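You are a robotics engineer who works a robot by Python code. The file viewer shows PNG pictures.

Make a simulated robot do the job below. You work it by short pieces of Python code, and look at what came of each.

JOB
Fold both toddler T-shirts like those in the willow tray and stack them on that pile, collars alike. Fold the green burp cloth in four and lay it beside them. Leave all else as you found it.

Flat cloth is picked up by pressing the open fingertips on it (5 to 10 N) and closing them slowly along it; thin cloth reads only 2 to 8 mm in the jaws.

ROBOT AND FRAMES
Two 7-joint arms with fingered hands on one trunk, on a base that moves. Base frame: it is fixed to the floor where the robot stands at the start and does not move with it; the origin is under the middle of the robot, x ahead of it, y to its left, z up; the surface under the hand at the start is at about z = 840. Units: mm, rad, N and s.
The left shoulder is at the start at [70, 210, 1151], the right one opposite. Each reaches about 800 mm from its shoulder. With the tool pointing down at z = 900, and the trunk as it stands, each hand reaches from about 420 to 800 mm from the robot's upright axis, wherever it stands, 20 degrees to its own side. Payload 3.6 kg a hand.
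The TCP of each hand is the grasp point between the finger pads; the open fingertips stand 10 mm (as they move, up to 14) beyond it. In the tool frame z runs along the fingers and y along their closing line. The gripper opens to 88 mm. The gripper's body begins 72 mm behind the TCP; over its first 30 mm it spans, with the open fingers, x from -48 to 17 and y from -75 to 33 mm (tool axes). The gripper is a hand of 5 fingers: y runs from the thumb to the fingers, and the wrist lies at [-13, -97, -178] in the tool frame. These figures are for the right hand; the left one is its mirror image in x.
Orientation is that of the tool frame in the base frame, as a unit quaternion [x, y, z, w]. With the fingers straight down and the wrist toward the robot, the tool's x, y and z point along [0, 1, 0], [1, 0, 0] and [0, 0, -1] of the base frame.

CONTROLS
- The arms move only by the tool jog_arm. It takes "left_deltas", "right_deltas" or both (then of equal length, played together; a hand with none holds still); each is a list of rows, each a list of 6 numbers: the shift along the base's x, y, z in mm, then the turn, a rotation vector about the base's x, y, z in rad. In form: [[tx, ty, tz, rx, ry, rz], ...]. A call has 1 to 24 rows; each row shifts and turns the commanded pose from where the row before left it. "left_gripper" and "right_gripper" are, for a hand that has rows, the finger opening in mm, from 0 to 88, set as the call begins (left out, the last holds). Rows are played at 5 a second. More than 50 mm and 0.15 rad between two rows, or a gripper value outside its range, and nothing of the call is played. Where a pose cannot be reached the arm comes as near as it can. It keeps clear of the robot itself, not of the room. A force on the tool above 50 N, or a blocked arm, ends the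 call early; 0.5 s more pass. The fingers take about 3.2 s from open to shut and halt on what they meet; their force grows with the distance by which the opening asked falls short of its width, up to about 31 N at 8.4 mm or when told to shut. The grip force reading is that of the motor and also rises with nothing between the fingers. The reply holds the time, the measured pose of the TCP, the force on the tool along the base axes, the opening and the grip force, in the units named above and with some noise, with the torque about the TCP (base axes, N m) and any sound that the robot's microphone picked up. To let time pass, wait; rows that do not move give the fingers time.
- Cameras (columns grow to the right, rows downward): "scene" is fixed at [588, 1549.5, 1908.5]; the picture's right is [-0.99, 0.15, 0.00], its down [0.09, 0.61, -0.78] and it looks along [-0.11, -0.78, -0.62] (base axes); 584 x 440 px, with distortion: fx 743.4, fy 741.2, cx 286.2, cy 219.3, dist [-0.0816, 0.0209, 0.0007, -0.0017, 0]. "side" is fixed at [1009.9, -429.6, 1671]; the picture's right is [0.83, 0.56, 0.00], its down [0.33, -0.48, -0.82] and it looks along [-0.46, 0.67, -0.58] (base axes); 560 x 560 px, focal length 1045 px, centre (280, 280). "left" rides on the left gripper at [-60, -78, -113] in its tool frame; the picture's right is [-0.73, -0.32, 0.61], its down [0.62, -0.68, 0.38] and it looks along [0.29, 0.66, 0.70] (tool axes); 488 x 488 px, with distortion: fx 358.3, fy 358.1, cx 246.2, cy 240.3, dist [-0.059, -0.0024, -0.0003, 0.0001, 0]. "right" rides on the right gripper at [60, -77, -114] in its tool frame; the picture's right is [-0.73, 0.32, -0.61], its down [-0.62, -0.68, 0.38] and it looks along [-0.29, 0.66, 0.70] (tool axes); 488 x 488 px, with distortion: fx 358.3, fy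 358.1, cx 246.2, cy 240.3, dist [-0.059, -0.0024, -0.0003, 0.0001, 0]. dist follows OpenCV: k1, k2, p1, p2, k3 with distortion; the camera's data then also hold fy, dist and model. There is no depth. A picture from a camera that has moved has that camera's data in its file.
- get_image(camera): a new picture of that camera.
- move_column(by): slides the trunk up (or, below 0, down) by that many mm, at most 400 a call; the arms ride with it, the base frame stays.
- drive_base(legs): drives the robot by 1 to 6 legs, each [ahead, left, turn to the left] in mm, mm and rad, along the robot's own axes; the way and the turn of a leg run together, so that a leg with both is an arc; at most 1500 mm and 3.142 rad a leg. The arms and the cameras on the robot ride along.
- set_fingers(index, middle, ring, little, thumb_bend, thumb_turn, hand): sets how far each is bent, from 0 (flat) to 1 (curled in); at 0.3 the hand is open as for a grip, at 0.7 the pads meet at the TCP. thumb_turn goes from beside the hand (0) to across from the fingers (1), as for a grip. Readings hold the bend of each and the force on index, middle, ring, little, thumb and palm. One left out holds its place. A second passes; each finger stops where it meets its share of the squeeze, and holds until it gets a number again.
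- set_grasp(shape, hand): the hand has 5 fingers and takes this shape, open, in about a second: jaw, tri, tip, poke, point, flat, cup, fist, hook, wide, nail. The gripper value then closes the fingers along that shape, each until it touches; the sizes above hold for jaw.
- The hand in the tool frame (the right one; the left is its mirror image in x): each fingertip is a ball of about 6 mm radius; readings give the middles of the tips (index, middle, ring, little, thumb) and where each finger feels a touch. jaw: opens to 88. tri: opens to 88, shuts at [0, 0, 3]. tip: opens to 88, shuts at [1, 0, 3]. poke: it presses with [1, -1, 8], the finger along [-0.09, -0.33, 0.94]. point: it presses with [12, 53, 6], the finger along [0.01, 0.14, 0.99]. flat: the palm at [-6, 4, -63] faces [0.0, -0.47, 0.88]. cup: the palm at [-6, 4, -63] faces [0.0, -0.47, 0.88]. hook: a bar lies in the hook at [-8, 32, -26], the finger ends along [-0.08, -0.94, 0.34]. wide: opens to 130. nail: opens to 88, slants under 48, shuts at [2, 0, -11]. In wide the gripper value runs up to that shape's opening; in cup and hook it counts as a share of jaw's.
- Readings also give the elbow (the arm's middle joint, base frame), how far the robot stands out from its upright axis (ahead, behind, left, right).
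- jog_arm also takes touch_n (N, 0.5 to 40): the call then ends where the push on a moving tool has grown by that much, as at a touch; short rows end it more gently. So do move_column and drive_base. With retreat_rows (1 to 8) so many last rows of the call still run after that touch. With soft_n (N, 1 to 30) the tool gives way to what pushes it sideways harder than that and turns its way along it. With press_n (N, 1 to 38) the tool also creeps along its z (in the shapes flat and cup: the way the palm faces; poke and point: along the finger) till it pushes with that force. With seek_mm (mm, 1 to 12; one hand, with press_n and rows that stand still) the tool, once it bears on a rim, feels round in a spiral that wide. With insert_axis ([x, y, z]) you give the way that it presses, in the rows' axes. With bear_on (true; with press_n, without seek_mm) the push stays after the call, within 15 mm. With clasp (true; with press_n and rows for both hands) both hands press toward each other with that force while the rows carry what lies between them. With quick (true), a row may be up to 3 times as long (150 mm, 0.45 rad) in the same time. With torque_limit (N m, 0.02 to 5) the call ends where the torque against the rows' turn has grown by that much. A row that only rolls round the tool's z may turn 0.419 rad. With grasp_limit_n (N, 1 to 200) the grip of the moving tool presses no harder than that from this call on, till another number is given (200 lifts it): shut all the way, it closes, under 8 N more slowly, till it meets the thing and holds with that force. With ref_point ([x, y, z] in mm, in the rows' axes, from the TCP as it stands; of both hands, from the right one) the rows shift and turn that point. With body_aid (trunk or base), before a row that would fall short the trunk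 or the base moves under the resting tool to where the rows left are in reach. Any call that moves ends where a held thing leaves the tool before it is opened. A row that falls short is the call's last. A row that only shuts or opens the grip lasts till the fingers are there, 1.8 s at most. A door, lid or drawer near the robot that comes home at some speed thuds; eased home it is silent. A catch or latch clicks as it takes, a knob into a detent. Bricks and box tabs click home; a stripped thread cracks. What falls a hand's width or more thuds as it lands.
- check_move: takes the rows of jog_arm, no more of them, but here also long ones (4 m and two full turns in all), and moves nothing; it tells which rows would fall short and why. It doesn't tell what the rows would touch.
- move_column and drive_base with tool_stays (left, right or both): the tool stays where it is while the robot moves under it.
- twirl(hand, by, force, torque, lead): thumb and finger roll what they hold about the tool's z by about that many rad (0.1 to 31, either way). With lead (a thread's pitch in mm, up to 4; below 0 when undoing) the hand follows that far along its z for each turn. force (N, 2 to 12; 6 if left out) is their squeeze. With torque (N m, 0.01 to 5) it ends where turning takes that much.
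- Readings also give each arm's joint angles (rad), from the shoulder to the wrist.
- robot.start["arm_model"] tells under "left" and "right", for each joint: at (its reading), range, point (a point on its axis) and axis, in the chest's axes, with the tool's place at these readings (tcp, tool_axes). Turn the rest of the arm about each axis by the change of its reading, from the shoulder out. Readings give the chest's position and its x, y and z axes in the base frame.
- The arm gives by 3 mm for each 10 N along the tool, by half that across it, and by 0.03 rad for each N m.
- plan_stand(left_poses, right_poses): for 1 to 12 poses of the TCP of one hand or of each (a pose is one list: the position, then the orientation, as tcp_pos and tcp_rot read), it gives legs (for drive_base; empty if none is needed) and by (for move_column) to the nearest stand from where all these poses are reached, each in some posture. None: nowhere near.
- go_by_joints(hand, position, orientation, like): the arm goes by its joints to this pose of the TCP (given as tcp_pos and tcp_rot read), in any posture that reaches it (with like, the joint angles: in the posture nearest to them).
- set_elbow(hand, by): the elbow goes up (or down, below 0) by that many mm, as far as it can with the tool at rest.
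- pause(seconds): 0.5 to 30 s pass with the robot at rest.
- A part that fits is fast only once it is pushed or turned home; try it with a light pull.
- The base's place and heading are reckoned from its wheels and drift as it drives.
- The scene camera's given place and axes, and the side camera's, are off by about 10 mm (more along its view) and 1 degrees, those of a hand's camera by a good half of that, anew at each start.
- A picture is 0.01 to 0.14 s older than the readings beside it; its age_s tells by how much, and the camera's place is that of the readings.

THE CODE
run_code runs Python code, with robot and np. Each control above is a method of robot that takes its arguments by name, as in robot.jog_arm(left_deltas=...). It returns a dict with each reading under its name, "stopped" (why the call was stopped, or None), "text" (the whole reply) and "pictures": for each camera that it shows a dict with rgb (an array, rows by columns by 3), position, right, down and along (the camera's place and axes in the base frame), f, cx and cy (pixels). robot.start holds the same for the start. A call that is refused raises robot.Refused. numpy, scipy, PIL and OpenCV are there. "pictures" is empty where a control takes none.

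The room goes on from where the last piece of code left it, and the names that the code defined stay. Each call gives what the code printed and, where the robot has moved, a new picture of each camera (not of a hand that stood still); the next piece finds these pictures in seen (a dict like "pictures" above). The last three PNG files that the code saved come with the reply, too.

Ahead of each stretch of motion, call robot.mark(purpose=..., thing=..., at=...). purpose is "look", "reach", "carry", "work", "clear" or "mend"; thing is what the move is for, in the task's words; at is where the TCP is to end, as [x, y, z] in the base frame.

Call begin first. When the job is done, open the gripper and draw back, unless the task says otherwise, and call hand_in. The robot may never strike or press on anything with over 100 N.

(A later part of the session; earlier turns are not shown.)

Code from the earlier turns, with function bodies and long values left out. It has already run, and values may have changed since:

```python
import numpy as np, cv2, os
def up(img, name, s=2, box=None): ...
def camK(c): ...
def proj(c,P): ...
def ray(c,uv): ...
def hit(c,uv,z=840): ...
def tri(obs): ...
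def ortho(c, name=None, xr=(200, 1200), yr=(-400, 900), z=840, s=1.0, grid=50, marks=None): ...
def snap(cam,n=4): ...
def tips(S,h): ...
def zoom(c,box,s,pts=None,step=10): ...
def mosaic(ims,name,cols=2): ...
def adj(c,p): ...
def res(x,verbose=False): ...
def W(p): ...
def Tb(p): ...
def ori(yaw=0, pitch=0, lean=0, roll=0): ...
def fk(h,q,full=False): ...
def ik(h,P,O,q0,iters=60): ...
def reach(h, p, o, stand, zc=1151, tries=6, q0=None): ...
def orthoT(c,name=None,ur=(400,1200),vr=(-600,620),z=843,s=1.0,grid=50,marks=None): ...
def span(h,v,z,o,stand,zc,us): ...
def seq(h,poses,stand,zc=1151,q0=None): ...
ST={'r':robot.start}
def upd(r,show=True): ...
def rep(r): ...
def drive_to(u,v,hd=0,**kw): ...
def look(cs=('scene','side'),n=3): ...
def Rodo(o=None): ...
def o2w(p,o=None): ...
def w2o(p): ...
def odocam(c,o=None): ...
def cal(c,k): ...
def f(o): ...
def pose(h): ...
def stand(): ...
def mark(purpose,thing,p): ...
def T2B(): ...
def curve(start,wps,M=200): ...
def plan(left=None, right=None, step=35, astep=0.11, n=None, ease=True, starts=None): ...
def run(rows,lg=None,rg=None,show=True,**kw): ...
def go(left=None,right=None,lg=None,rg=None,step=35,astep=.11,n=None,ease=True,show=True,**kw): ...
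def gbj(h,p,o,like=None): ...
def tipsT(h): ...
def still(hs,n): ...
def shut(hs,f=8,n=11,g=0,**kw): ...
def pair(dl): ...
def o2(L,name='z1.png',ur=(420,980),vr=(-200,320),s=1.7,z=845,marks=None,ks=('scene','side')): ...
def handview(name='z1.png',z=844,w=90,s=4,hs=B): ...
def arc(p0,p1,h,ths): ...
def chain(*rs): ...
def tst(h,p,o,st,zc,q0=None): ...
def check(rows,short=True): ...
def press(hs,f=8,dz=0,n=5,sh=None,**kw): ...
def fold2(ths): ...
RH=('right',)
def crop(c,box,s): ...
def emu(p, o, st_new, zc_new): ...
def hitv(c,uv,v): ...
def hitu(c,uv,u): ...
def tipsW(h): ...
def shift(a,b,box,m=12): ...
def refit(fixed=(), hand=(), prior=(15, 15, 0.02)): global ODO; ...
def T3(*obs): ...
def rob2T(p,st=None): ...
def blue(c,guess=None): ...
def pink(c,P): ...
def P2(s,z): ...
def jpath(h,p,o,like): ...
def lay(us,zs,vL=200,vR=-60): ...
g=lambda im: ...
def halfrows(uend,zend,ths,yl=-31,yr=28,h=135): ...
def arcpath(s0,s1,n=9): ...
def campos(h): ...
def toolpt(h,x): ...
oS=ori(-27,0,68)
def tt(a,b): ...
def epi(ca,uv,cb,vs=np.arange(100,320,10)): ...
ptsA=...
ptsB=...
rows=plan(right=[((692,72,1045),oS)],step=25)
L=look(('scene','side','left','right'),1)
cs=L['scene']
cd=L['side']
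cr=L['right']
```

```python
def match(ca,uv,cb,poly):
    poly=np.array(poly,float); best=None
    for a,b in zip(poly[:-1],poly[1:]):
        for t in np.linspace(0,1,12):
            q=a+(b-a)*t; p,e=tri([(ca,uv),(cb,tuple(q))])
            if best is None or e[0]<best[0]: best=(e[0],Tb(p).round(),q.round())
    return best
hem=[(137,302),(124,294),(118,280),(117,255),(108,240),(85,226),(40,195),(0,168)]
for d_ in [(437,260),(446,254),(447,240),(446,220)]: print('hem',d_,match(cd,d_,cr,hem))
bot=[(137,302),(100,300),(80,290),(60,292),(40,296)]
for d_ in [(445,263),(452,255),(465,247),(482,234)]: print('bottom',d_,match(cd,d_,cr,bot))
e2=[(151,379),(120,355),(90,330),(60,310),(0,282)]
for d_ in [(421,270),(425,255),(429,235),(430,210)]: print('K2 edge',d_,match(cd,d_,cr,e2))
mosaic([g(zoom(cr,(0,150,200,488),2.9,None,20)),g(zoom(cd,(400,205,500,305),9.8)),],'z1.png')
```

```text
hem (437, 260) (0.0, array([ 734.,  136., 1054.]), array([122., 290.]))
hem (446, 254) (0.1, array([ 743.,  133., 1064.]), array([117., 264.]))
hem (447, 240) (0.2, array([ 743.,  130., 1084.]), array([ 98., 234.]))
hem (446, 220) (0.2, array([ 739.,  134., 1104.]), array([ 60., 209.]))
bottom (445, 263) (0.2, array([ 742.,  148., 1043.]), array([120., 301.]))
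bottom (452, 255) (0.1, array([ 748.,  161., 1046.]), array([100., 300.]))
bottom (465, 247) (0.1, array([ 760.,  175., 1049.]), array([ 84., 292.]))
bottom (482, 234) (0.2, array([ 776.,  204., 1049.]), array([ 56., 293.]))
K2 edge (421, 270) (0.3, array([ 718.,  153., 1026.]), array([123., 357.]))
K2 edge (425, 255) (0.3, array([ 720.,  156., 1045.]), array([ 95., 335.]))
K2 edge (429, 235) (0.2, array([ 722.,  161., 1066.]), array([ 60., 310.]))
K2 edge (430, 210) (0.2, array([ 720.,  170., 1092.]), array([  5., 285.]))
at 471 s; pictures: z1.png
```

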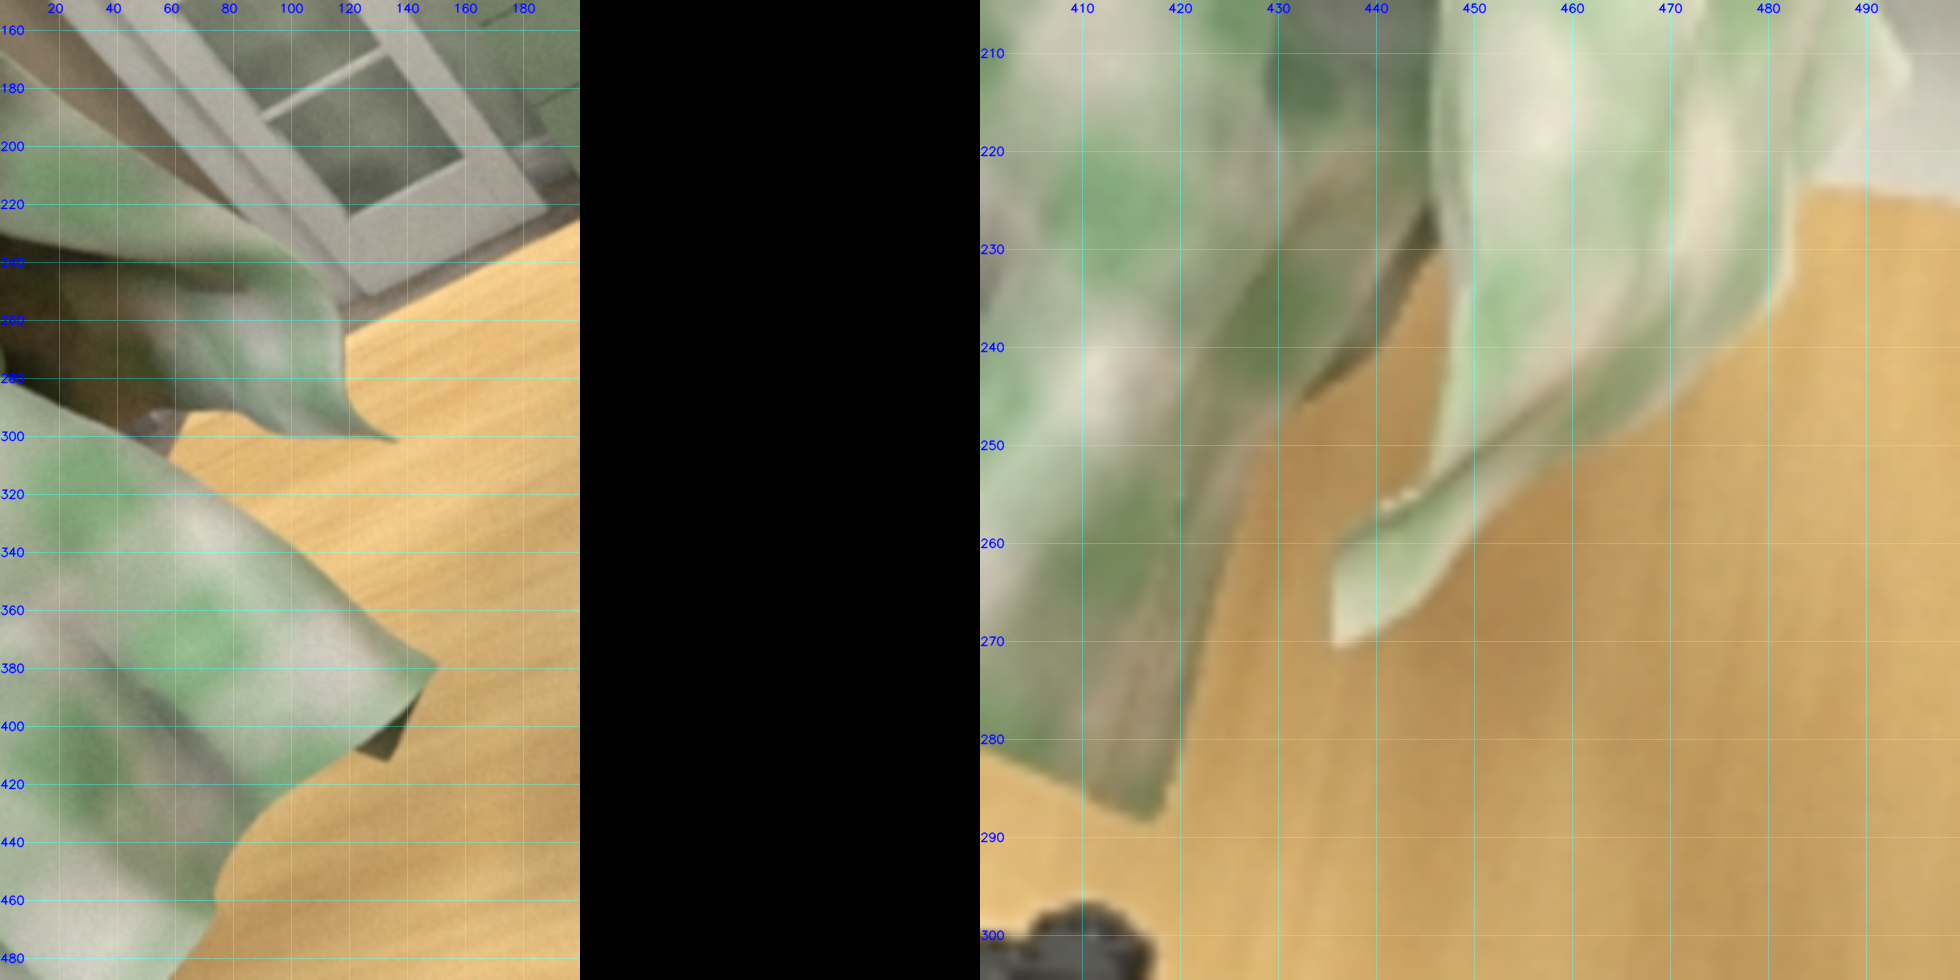

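```python
zS=oS.as_matrix()[:,2]; pK=np.array([744.5,147.5,1057.])
rows=plan(right=[(pK-45*zS,oS),(pK,oS)],step=18)
if check(rows):
    mark('reach','green burp cloth',pK)
    run(rows,rg=26)
    L=look(('scene','side','right'),1); cs=L['scene']; cd=L['side']; cr=L['right']
    mosaic([g(crop(cr,(100,150,400,450),3)),g(crop(cd,(370,190,500,320),6.92))],'z1.png')
```

```text
rows 9 every row is in reach
t 473.2 stopped: None stand [175.   56.4   0.2] chest z 1131.8
  left [ 719.3  185.3 1214.9] y [ 0.7  -0.32  0.64] z [ 0.58 -0.27 -0.77] open 0.0 grip 14.8 F [-0.1 -0.4  0.2] ff [0.0, 0.0, 0.0, 0.0, 0.0, 0.0] q [ 2.25  1.03 -1.8   2.13  0.98 -0.74  1.11]
  right [ 744.6  148.  1056.9] y [ 0.89 -0.45  0.  ] z [ 0.42  0.83 -0.38] open 25.0 grip 0.2 F [-1.3  3.1  1.2] ff [0.0, 0.0, 0.1, 0.1, 0.1, 0.1] q [ 1.4   0.41 -1.45  1.96  0.25 -1.18  2.65]
at 474 s; pictures: scene, right, side, z1.png
```

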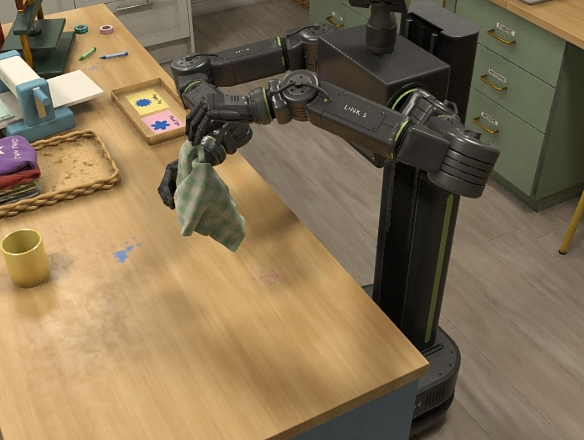

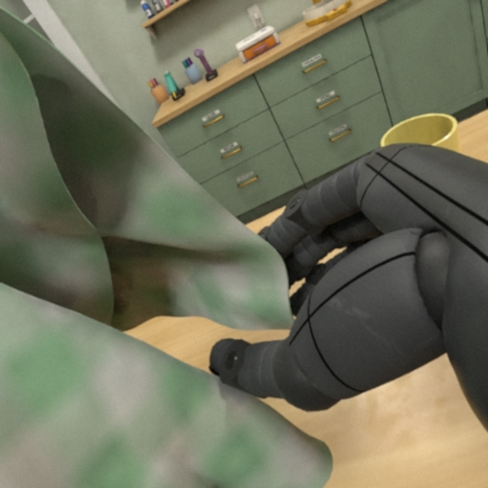

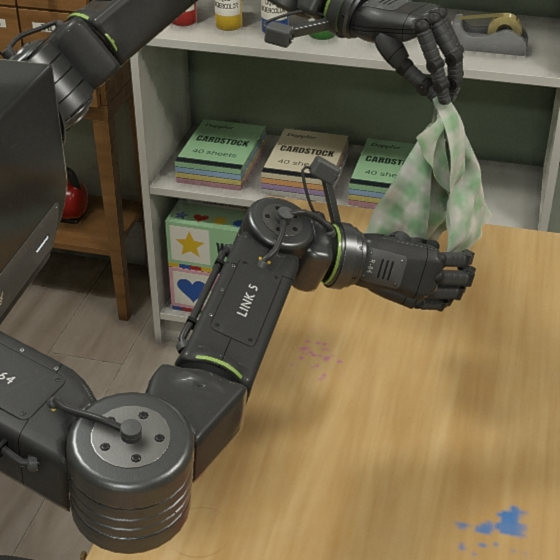

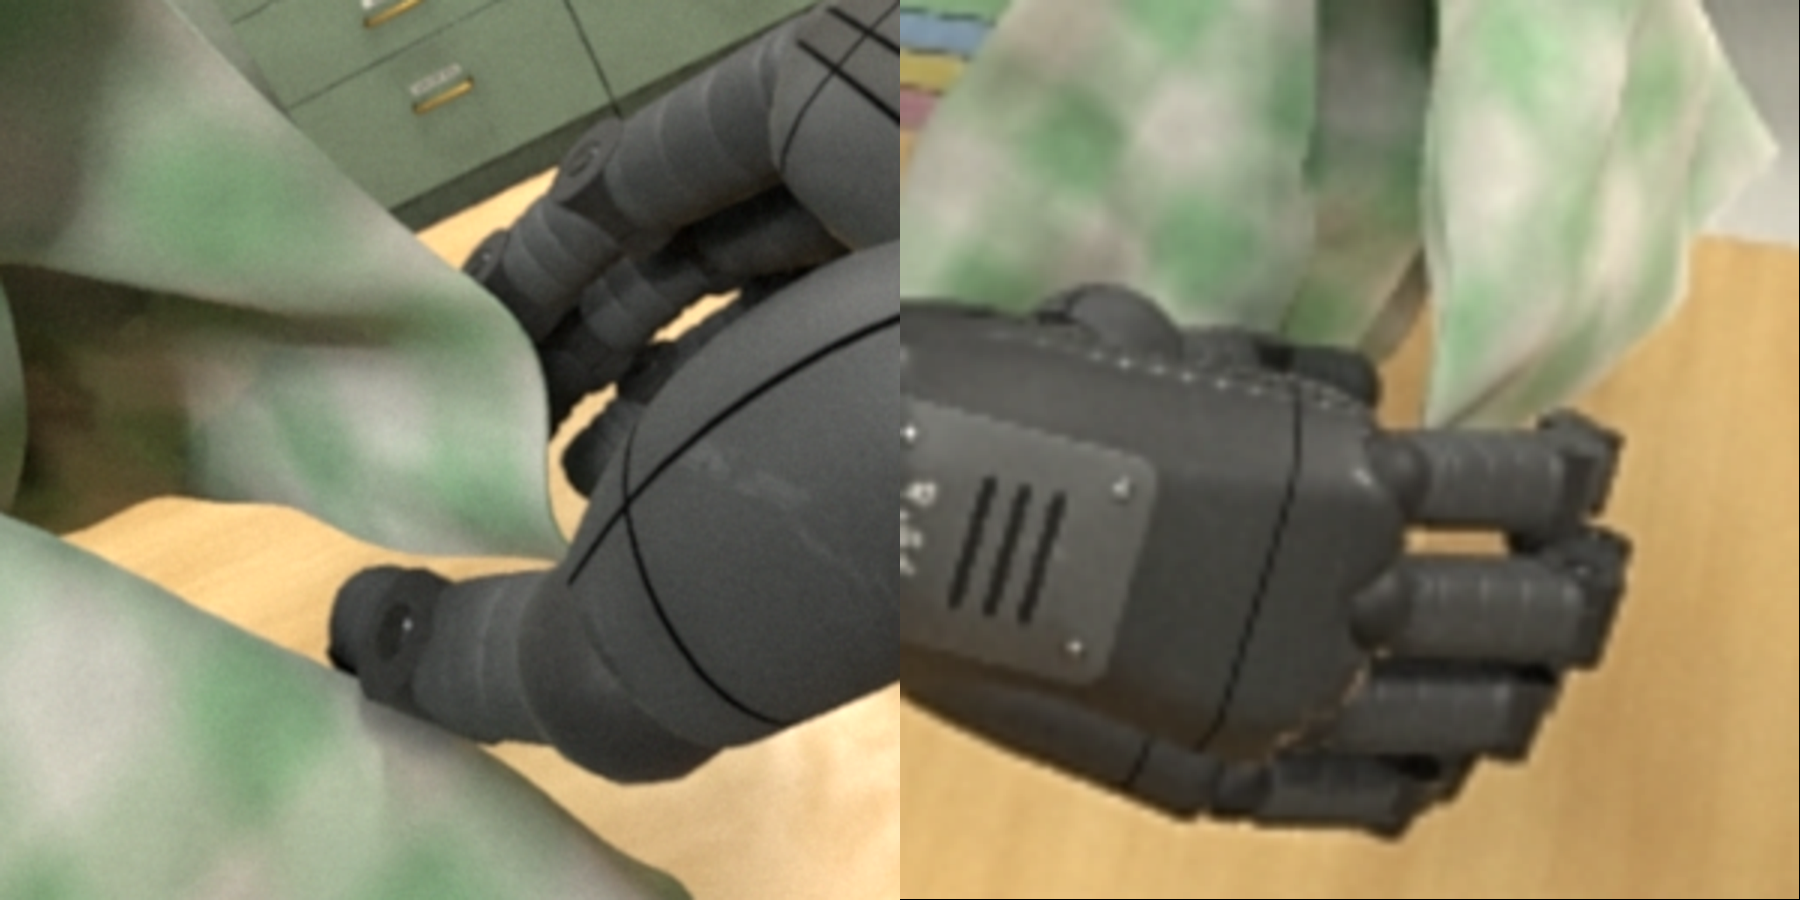

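```python
shut(RH,0,7,grasp_limit_n=15)
print(ST['r']['right_fingertips'])
L=look(('right',),1); cr=L['right']
mosaic([g(crop(cr,(100,150,400,450),3))],'z1.png',1)
```

```text
t 478.8 stopped: None stand [175.   56.4   0.2] chest z 1131.8
  left [ 720.1  185.5 1215. ] y [ 0.7  -0.32  0.64] z [ 0.58 -0.27 -0.77] open 0.0 grip 14.9 F [-0.1 -0.4  0.3] ff [0.1, 0.1, 0.0, 0.0, 0.1, 0.1] q [ 2.25  1.03 -1.8   2.12  0.98 -0.74  1.11]
  right [ 744.6  148.1 1056.9] y [ 0.89 -0.45  0.  ] z [ 0.42  0.83 -0.38] open 0.0 grip 15.4 F [-1.6  3.1  0.9] ff [0.0, 0.0, 0.0, 0.1, 0.0, 0.2] q [ 1.4   0.41 -1.45  1.96  0.25 -1.18  2.65]
[[4.2, 3.4, 3.6], [-11.6, 1.5, 3.6], [-22.0, -1.9, -0.2], [-37.0, -0.2, -9.5], [-2.2, -0.5, 3.3]]
at 479 s; pictures: scene, right, side, z1.png
```

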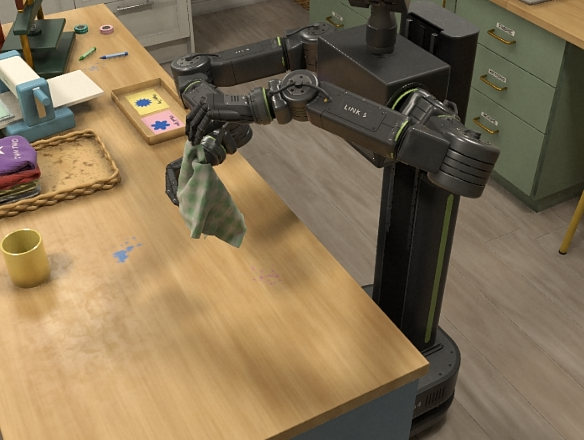

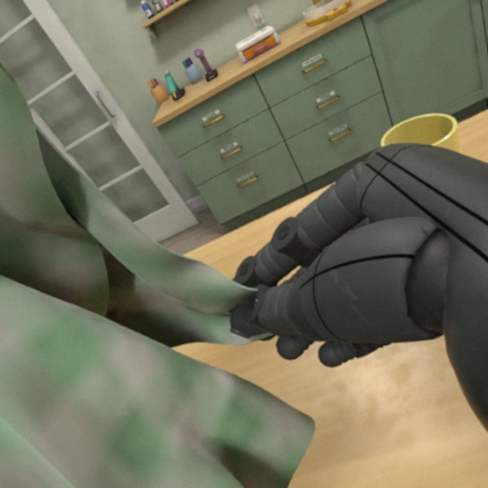

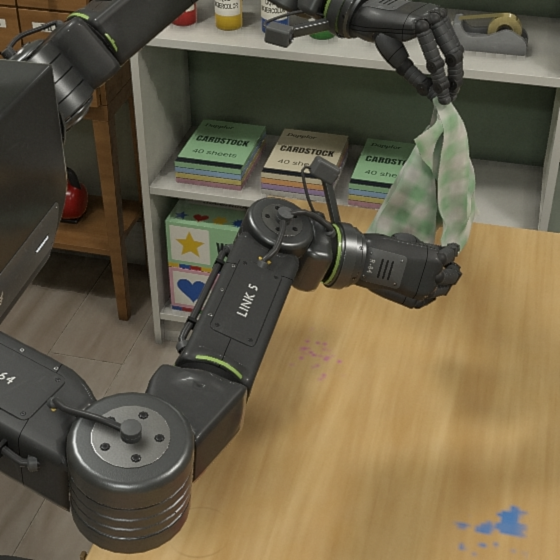

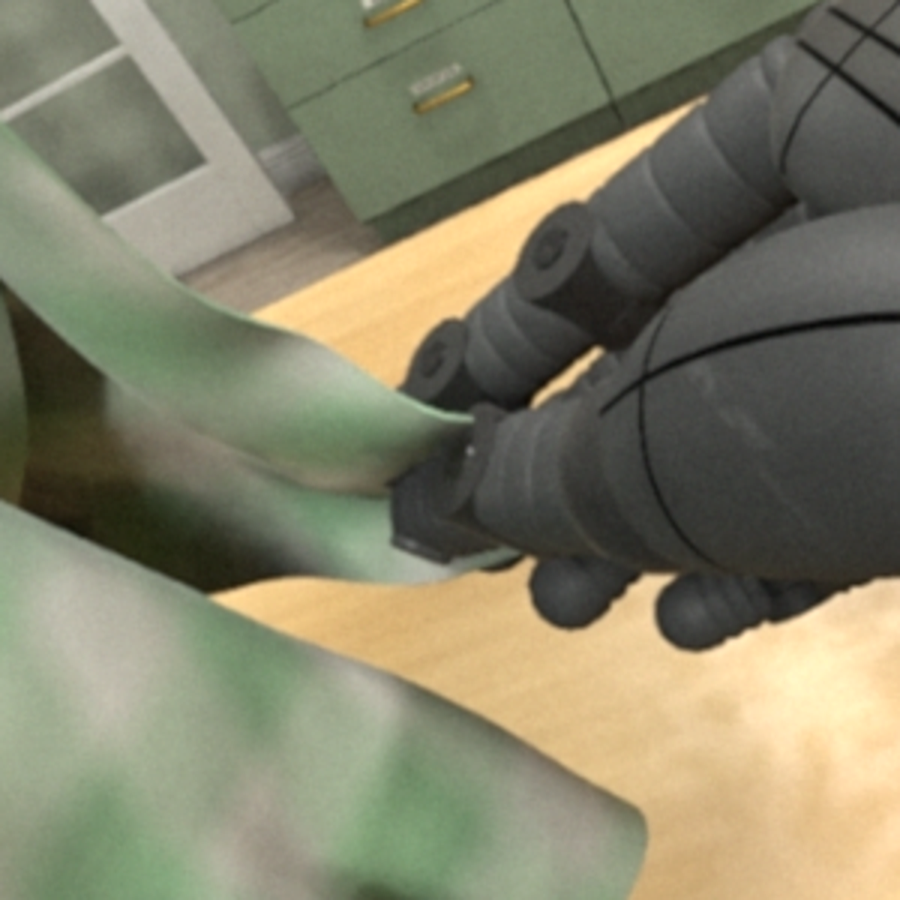

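```python
rows=plan(left=[((720,190,1205),ori(-25,38)),((720,195,1195),ori(-25,35))],right=[((738,72,1100),ori(-10,14,40)),((722,30,1195),ori(14,35,0))],step=26,astep=.1)
if check(rows):
    mark('work','green burp cloth',(722,30,1195))
    run(rows)
```

```text
rows 16 every row is in reach
t 484.5 stopped: None stand [175.   56.4   0.2] chest z 1132.3
  left [ 720.   193.9 1195.5] y [ 0.74 -0.34  0.58] z [ 0.53 -0.24 -0.82] open 0.0 grip 14.8 F [-0.2 -2.4 -0.3] ff [0.0, 0.0, 0.0, 0.0, 0.1, 0.0] q [ 2.25  1.04 -1.82  2.11  1.07 -0.74  1.01]
  right [ 722.    29.8 1194.6] y [0.8  0.2  0.57] z [ 0.55  0.15 -0.82] open 0.0 grip 14.5 F [-1.5  3.   0.4] ff [0.1, 0.1, 0.0, 0.0, 0.0, 0.0] q [ 2.1   0.64 -1.64  2.06  0.84 -1.2   1.43]
at 485 s; pictures: scene, right, left, side
```

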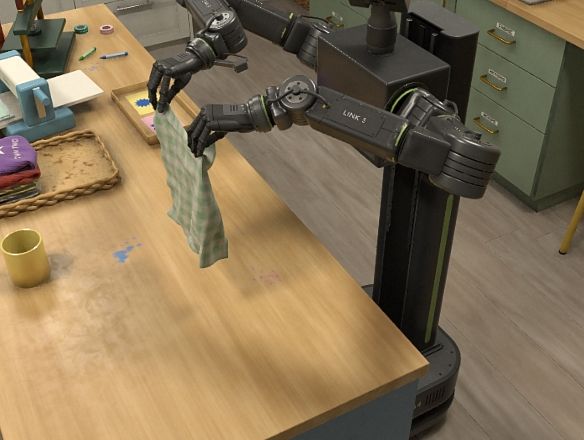

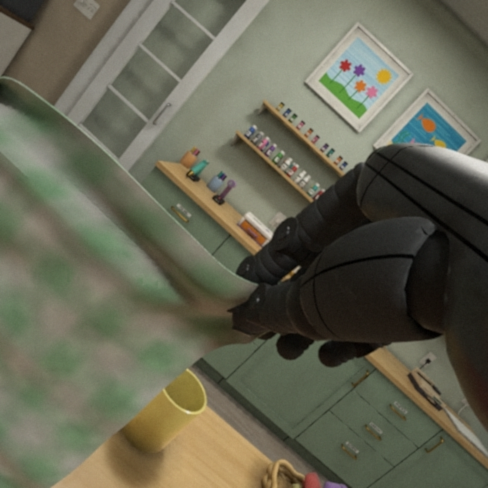

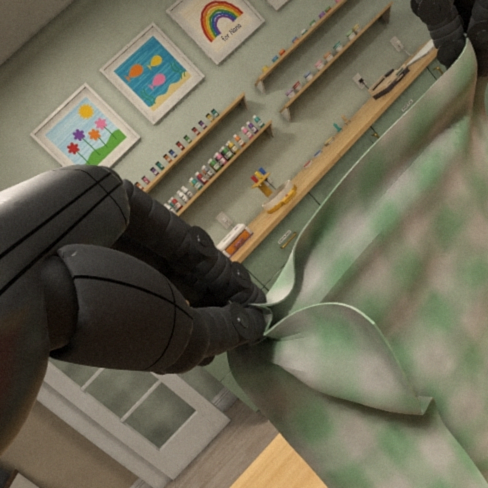

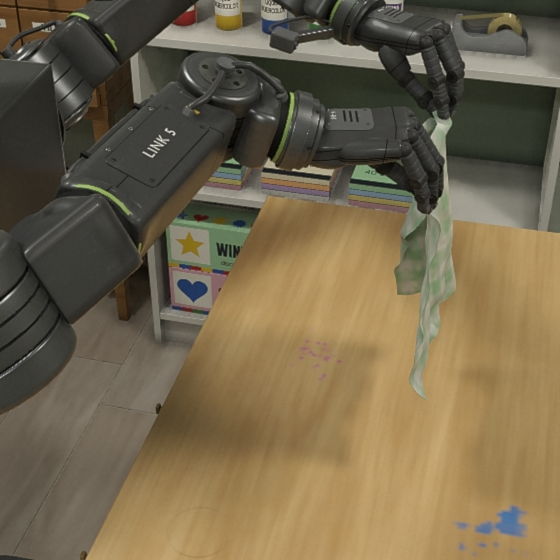

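```python
L=look(('scene','side','left','right'),1); cs=L['scene']; cd=L['side']; cr=L['right']; cl=L['left']
mosaic([g(zoom(cs,(130,80,270,270),5.2)),g(zoom(cd,(330,85,530,385),3.29))],'z1.png')
mosaic([cl['rgb'],cr['rgb']],'z2.png'); print(ST['r']['right_fingertips'])
```

```text
[[7.8, 3.7, 3.9], [-12.2, 2.3, 5.8], [-22.0, -1.9, -0.2], [-37.0, -0.2, -9.5], [-1.4, 0.0, 3.1]]
at 486 s; pictures: z1.png, z2.png
```

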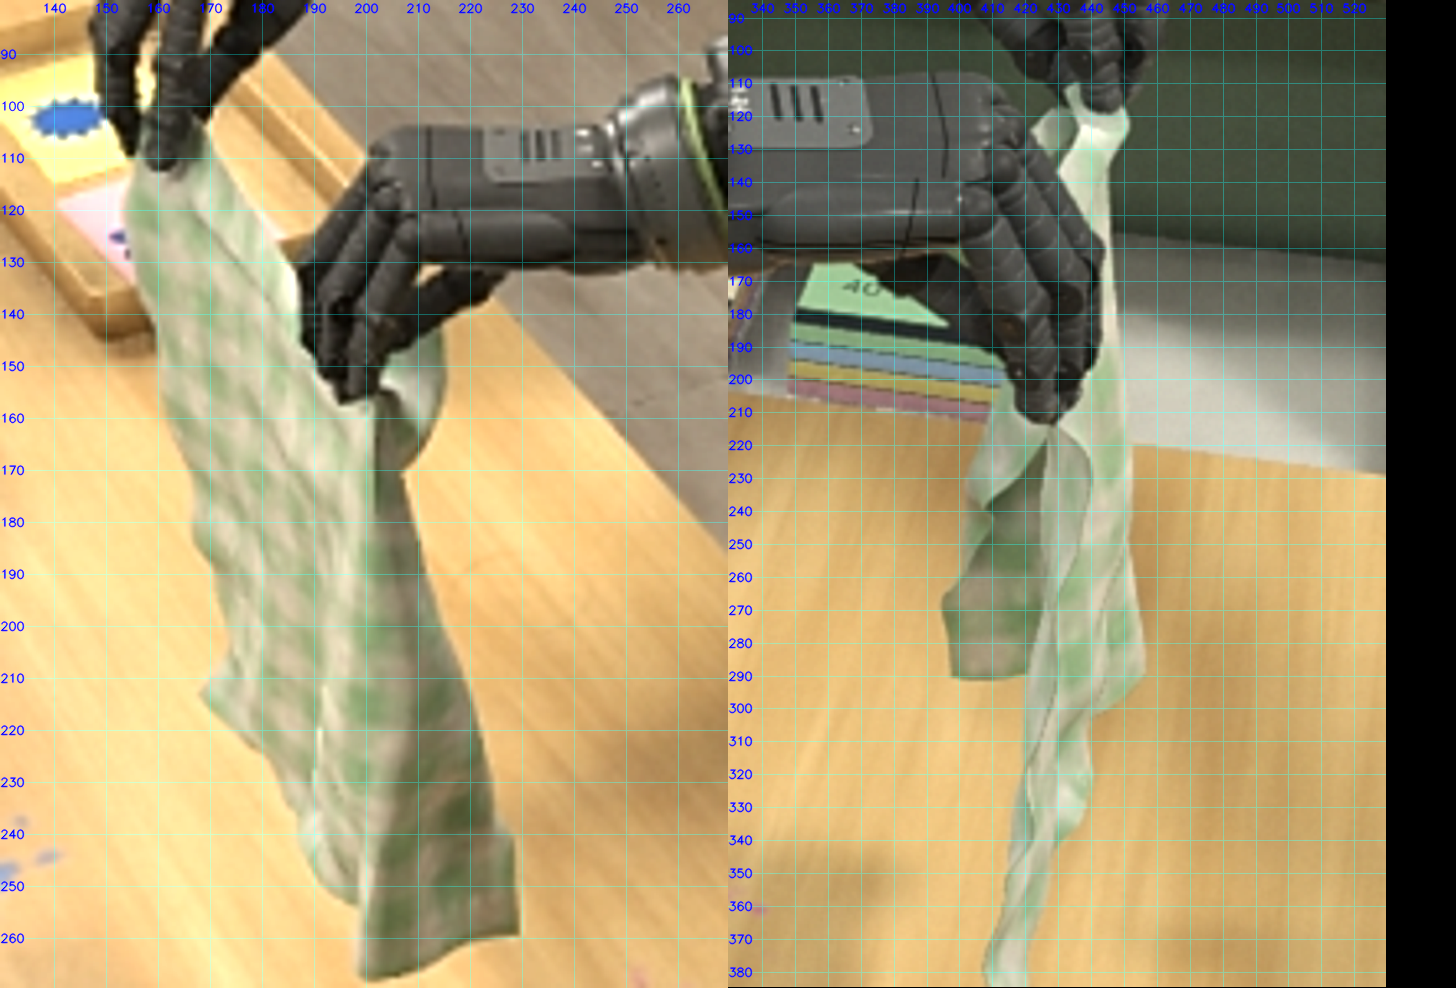

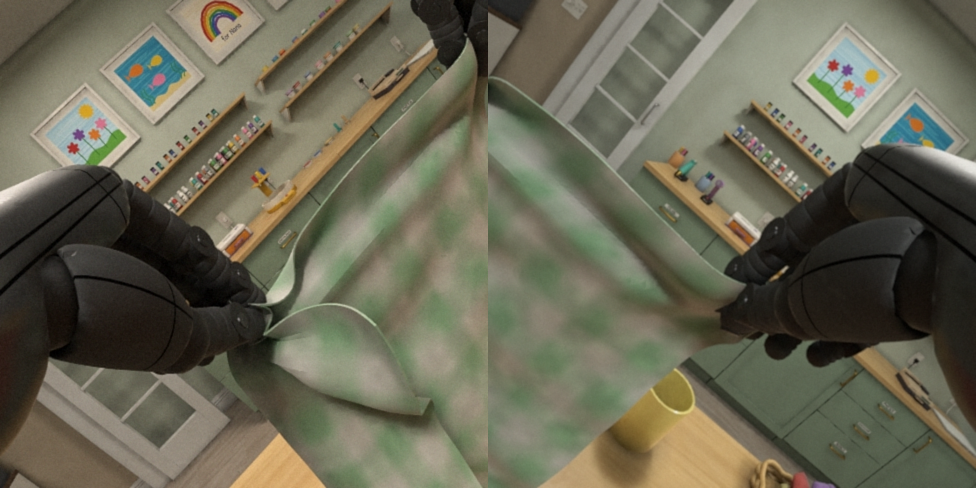

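```python
print('BR',T3((cs,(168,213)),(cd,(424,400))),'BL fold',T3((cs,(199,267)),(cd,(457,288))),'flap corner',T3((cs,(229,259)),(cd,(398,290))))
oSL=ori(27,0,-68)
r1=plan(left=[((719,188,1150),ori(-18,30,-12))],right=[((722,55,1222),ori(14,35,0))],step=20,ease=False)
r2=plan(left=[((705,235,1110),ori(0,16,-38)),((690,235,1020),oSL)],right=[((722,62,1222),ori(14,35,0)),((722,65,1222),ori(14,35,0))],step=26,astep=.11,
        starts={'left':(np.array([719,188,1150.]),ori(-18,30,-12)),'right':(np.array([722,55,1222.]),ori(14,35,0))})
check(chain(r1,r2)); print(len(r1['left_deltas']))
```

```text
BR ([740.0, 39.0, 948.0], [1.4, 1.4]) BL fold ([755.0, 233.0, 954.0], [1.2, 1.2]) flap corner ([688.0, 228.0, 942.0], [0.1, 0.1])
rows 17 every row is in reach
3
at 486 s; pictures: scene, side
```

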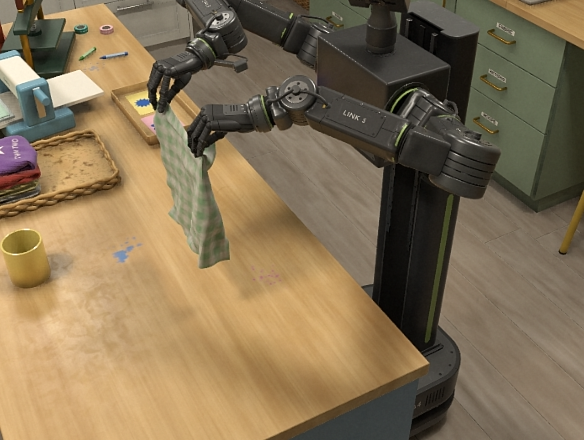

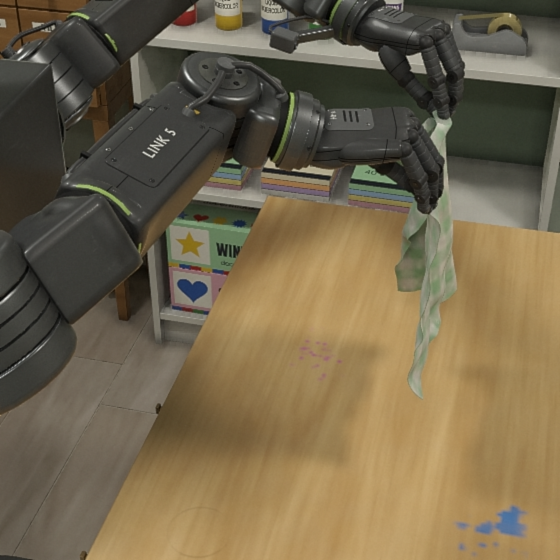

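```python
r1=plan(left=[((719,192,1145),ori(-16,28,-14))],right=[((722,58,1222),ori(14,35,0))],n=6)
mark('mend','green burp cloth',(719,192,1145))
run(r1,lg=34)
```

```text
t 488.5 stopped: None stand [175.   56.4   0.2] chest z 1131.5
  left [ 718.4  192.6 1144.5] y [ 0.85 -0.25  0.47] z [ 0.37 -0.36 -0.86] open 33.5 grip 0.1 F [-0.9  0.2  0.6] ff [0.0, 0.0, 0.0, 0.0, 0.0, 0.0] q [ 2.17  1.06 -1.87  2.11  1.15 -0.69  1.11]
  right [ 721.8   58.  1222.1] y [0.79 0.2  0.57] z [ 0.56  0.14 -0.82] open 0.0 grip 14.8 F [-1.4  0.8  0.6] ff [0.1, 0.0, 0.1, 0.0, 0.0, 0.1] q [ 2.14  0.53 -1.6   1.96  0.91 -1.24  1.4 ]
at 489 s; pictures: scene, right, left, side
```

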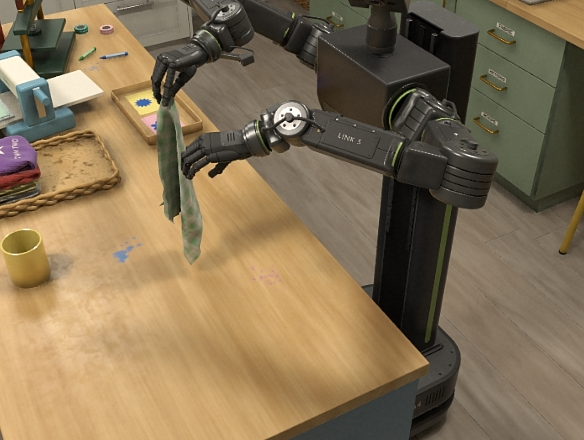

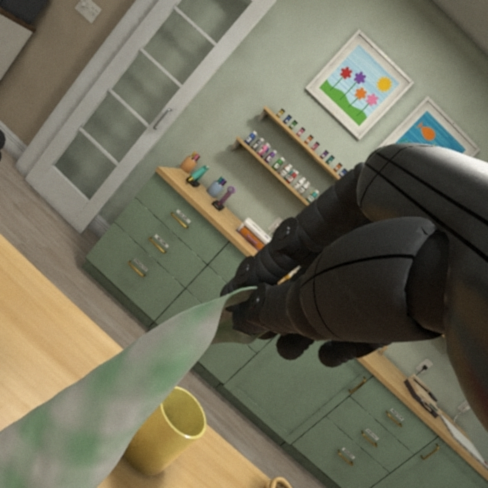

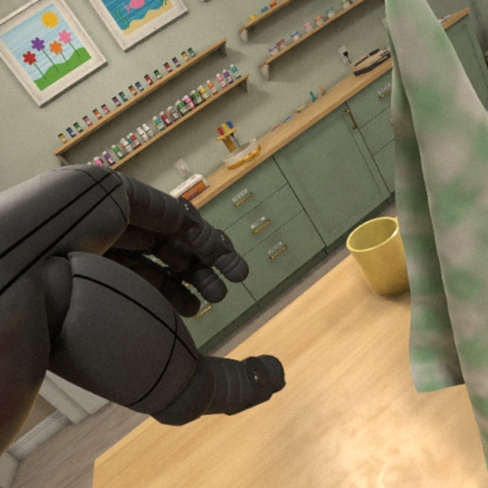

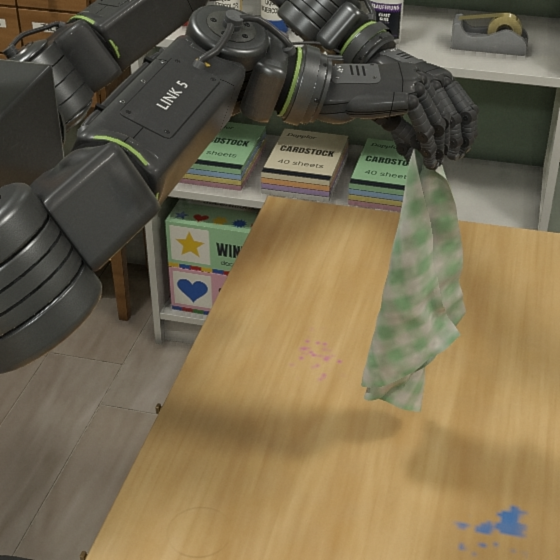

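```python
La=look(('side',),1); L=look(('scene','side','left','right'),1)
print(np.abs(La['side']['rgb'].astype(int)-L['side']['rgb'])[250:410,350:480].mean())
cs=L['scene']; cd=L['side']; cr=L['right']; cl=L['left']
mosaic([g(zoom(cs,(140,95,230,275),5.5)),g(zoom(cd,(345,150,490,425),3.6)),g(zoom(cl,(330,0,488,488),2.03,None,20))],'z1.png',3)
```

```text
2.939423076923077
at 493 s; pictures: z1.png
```

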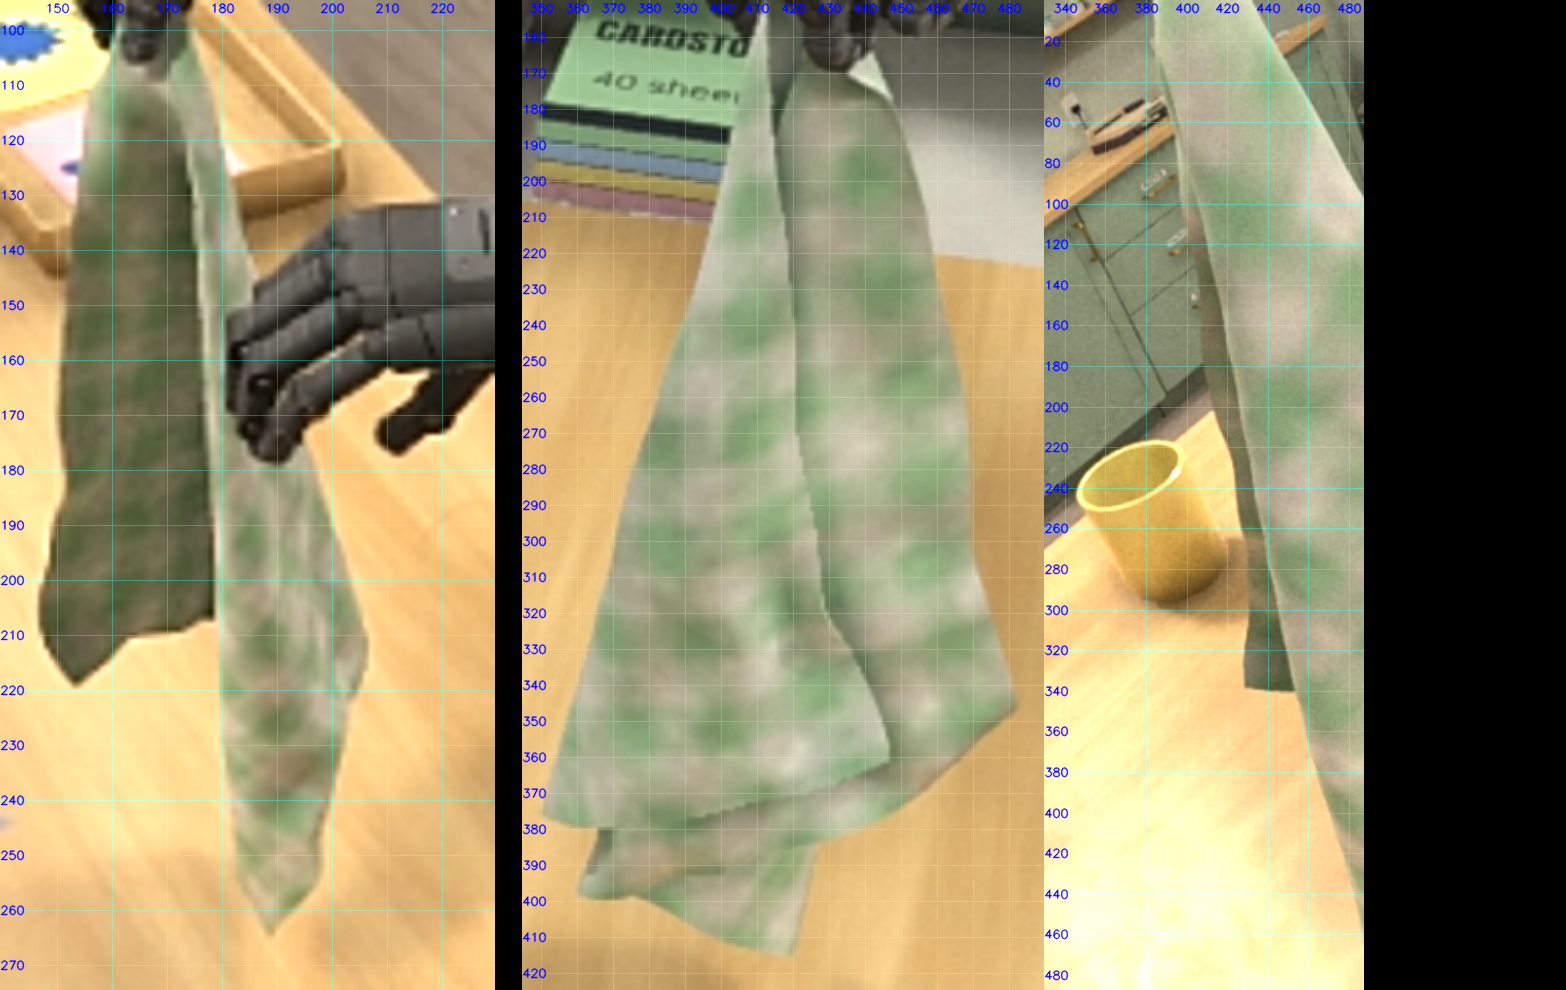

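```python
La=look(('side',),1); L=look(('scene','side','left','right'),1)
print(np.abs(La['side']['rgb'].astype(int)-L['side']['rgb'])[250:410,350:480].mean())
cs=L['scene']; cd=L['side']; cr=L['right']; cl=L['left']
mosaic([g(zoom(cs,(135,170,225,275),8)),g(zoom(cd,(345,290,495,425),6.2)),g(zoom(cl,(380,240,488,488),3.39,None,20))],'z1.png',3)
```

```text
0.9364102564102564
at 494 s; pictures: none, as the robot has not moved
```

View /workdir/runs/start0/z1.png

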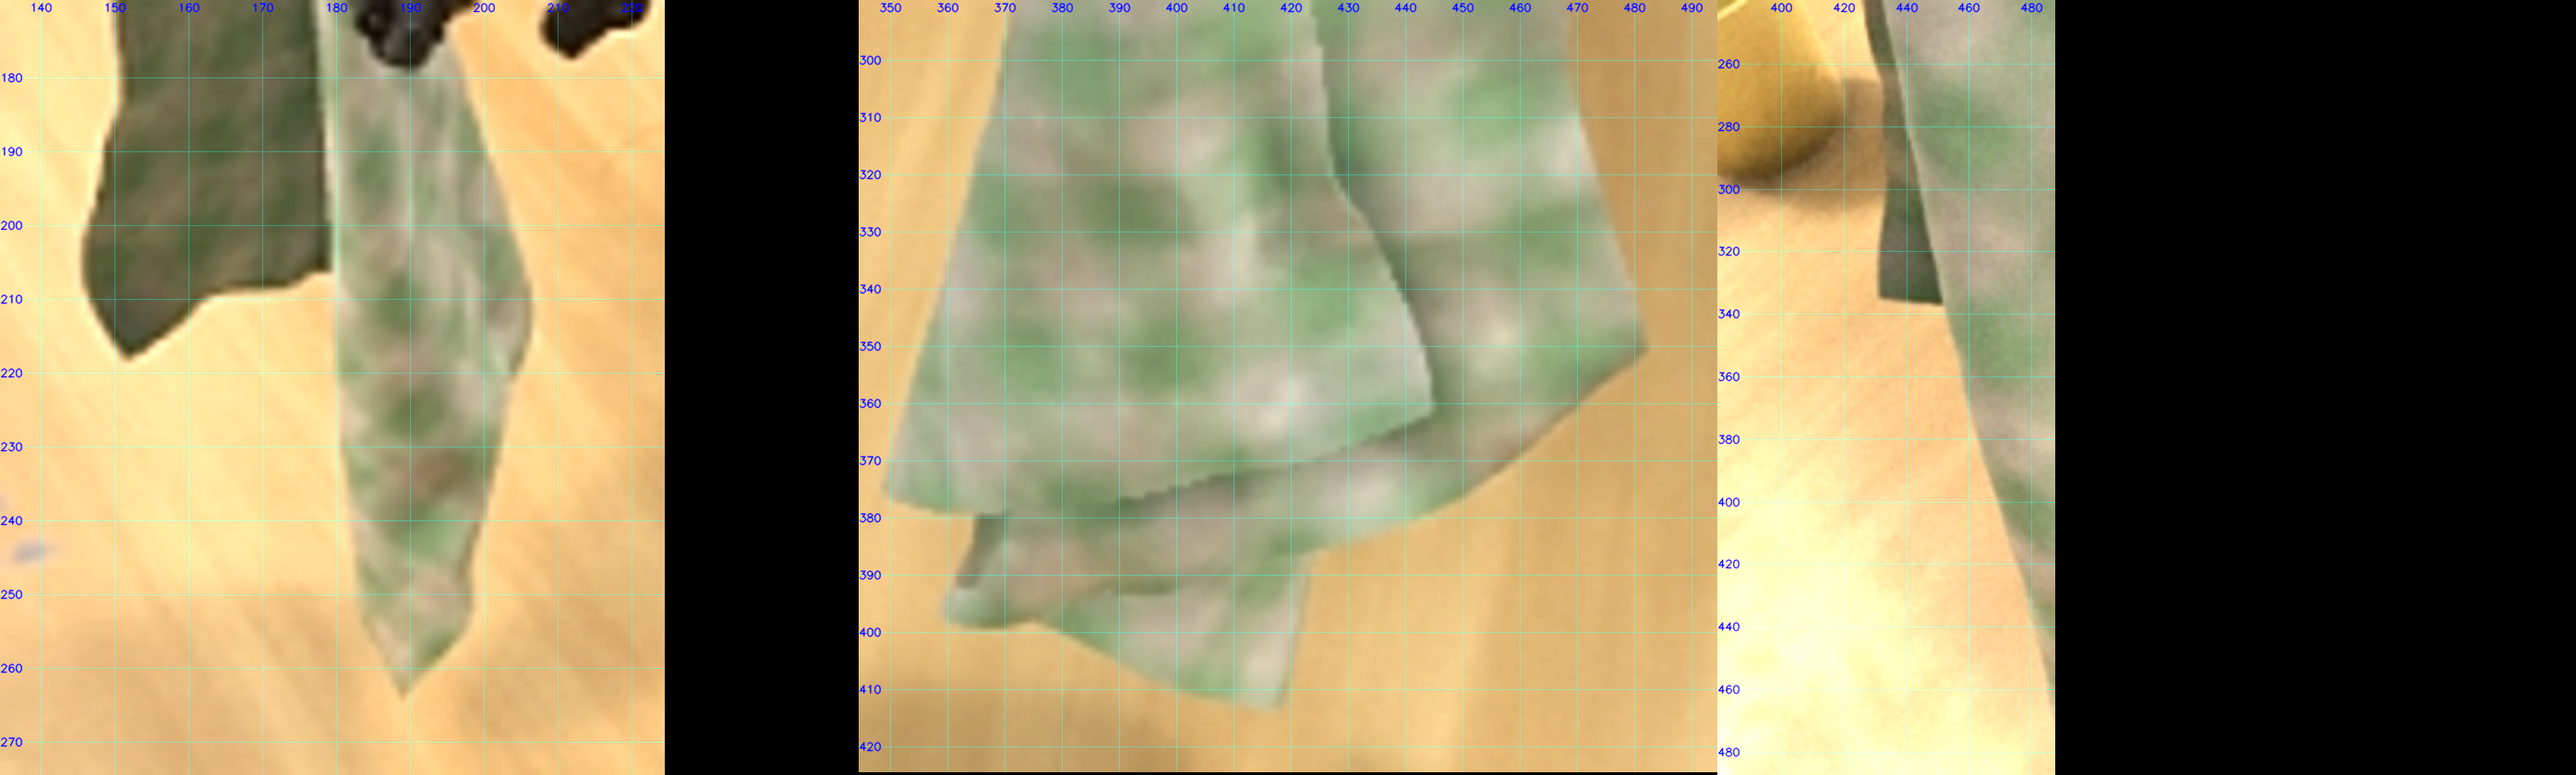

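```python
H_=pose('right')[0]
print('X',tt((cd,(482.5,351)),(cs,(152,218))),tt((cd,(482.5,351)),(cl,(431,335))),tt((cs,(152,218)),(cl,(431,335))))
print('D',tt((cd,(417,414)),(cs,(189,264))))
botS=[(152,218),(162,210),(174,208),(180,206)]
for d_ in [(470,360),(455,373),(440,381),(424,386)]: print('bottom',d_,match(cd,d_,cs,botS))
edgeS=[(152,218),(146,207),(147,198),(151,183),(150,165),(152,140)]
for d_ in [(478,335),(472,315),(469,295),(468,270)]: print('edge',d_,match(cd,d_,cs,edgeS))
for v in (-20,0,20,40,60):
    p=hitv(cd,[(445,361)],v)[0]; print('Y?',p.round(),round(np.linalg.norm(p-H_)),proj(cs,W(p)).round())
print('near fold',match(cd,(349,376),cs,[(200,190),(207,210),(204,220),(198,245)]),match(cd,(360,398),cs,[(200,190),(207,210),(204,220),(198,245),(197,256)]))
```

```text
X ([790.0, 85.0, 985.0], [2.5, 2.5], 248) ([790.0, 84.0, 983.0], [3.0, 3.0], 250) ([787.0, 83.0, 983.0], [0.6, 0.6], 249)
D ([731.0, 114.0, 859.0], [0.1, 0.1], 368)
bottom (470, 360) (0.5, array([781.,  74., 979.]), array([154., 217.]))
bottom (455, 373) (0.4, array([768.,  60., 971.]), array([157., 214.]))
bottom (440, 381) (0.5, array([755.,  49., 967.]), array([161., 211.]))
bottom (424, 386) (0.2, array([740.,  43., 962.]), array([167., 209.]))
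edge (478, 335) (0.2, array([ 786.,   64., 1020.]), array([147., 199.]))
edge (472, 315) (0.2, array([ 777.,   65., 1043.]), array([150., 188.]))
edge (469, 295) (0.2, array([ 772.,   65., 1066.]), array([151., 178.]))
edge (468, 270) (0.2, array([ 768.,   60., 1098.]), array([150., 163.]))
Y? [ 759.  -20. 1050.] 192 [[143. 162.]]
Y? [ 758.    0. 1034.] 200 [[147. 173.]]
Y? [ 758.   20. 1018.] 211 [[152. 184.]]
Y? [ 757.   40. 1001.] 225 [[157. 196.]]
Y? [757.  60. 985.] 240 [[162. 207.]]
near fold (0.0, array([660.,  61., 945.]), array([206., 208.])) (0.7, array([672.,  65., 914.]), array([203., 222.]))
at 494 s; pictures: none, as the robot has not moved
```

```python
oSL=ori(20,0,-68); oRH=ori(78,33,0)
rows=plan(left=[((712,225,1090),ori(4,14,-42)),((704,205,1022),oSL)],right=[((722,56,1222),ori(46,34,0)),((722,54,1222),oRH)],step=24,astep=.085)
if check(rows):
    mark('reach','green burp cloth',(704,205,1022))
    run(rows,lg=30)
```

```text
rows 16 every row is in reach
t 497.8 stopped: None stand [175.   56.4   0.2] chest z 1132.5
  left [ 703.3  204.4 1022.7] y [0.94 0.34 0.  ] z [ 0.31 -0.87 -0.38] open 30.0 grip 0.1 F [-1.2  1.4  1.2] ff [0.0, 0.0, 0.0, 0.0, 0.1, 0.0] q [ 1.42  1.27 -1.6   2.23  0.34 -0.46  2.5 ]
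  right [ 722.1   53.4 1222.9] y [0.18 0.82 0.55] z [ 0.12  0.53 -0.84] open 0.0 grip 15.9 F [-0.2  2.1  1.7] ff [0.0, 0.0, 0.1, 0.0, 0.1, 0.0] q [ 1.73  0.62 -1.2   1.47  2.2  -0.93 -0.51]
at 498 s; pictures: scene, right, left, side
```

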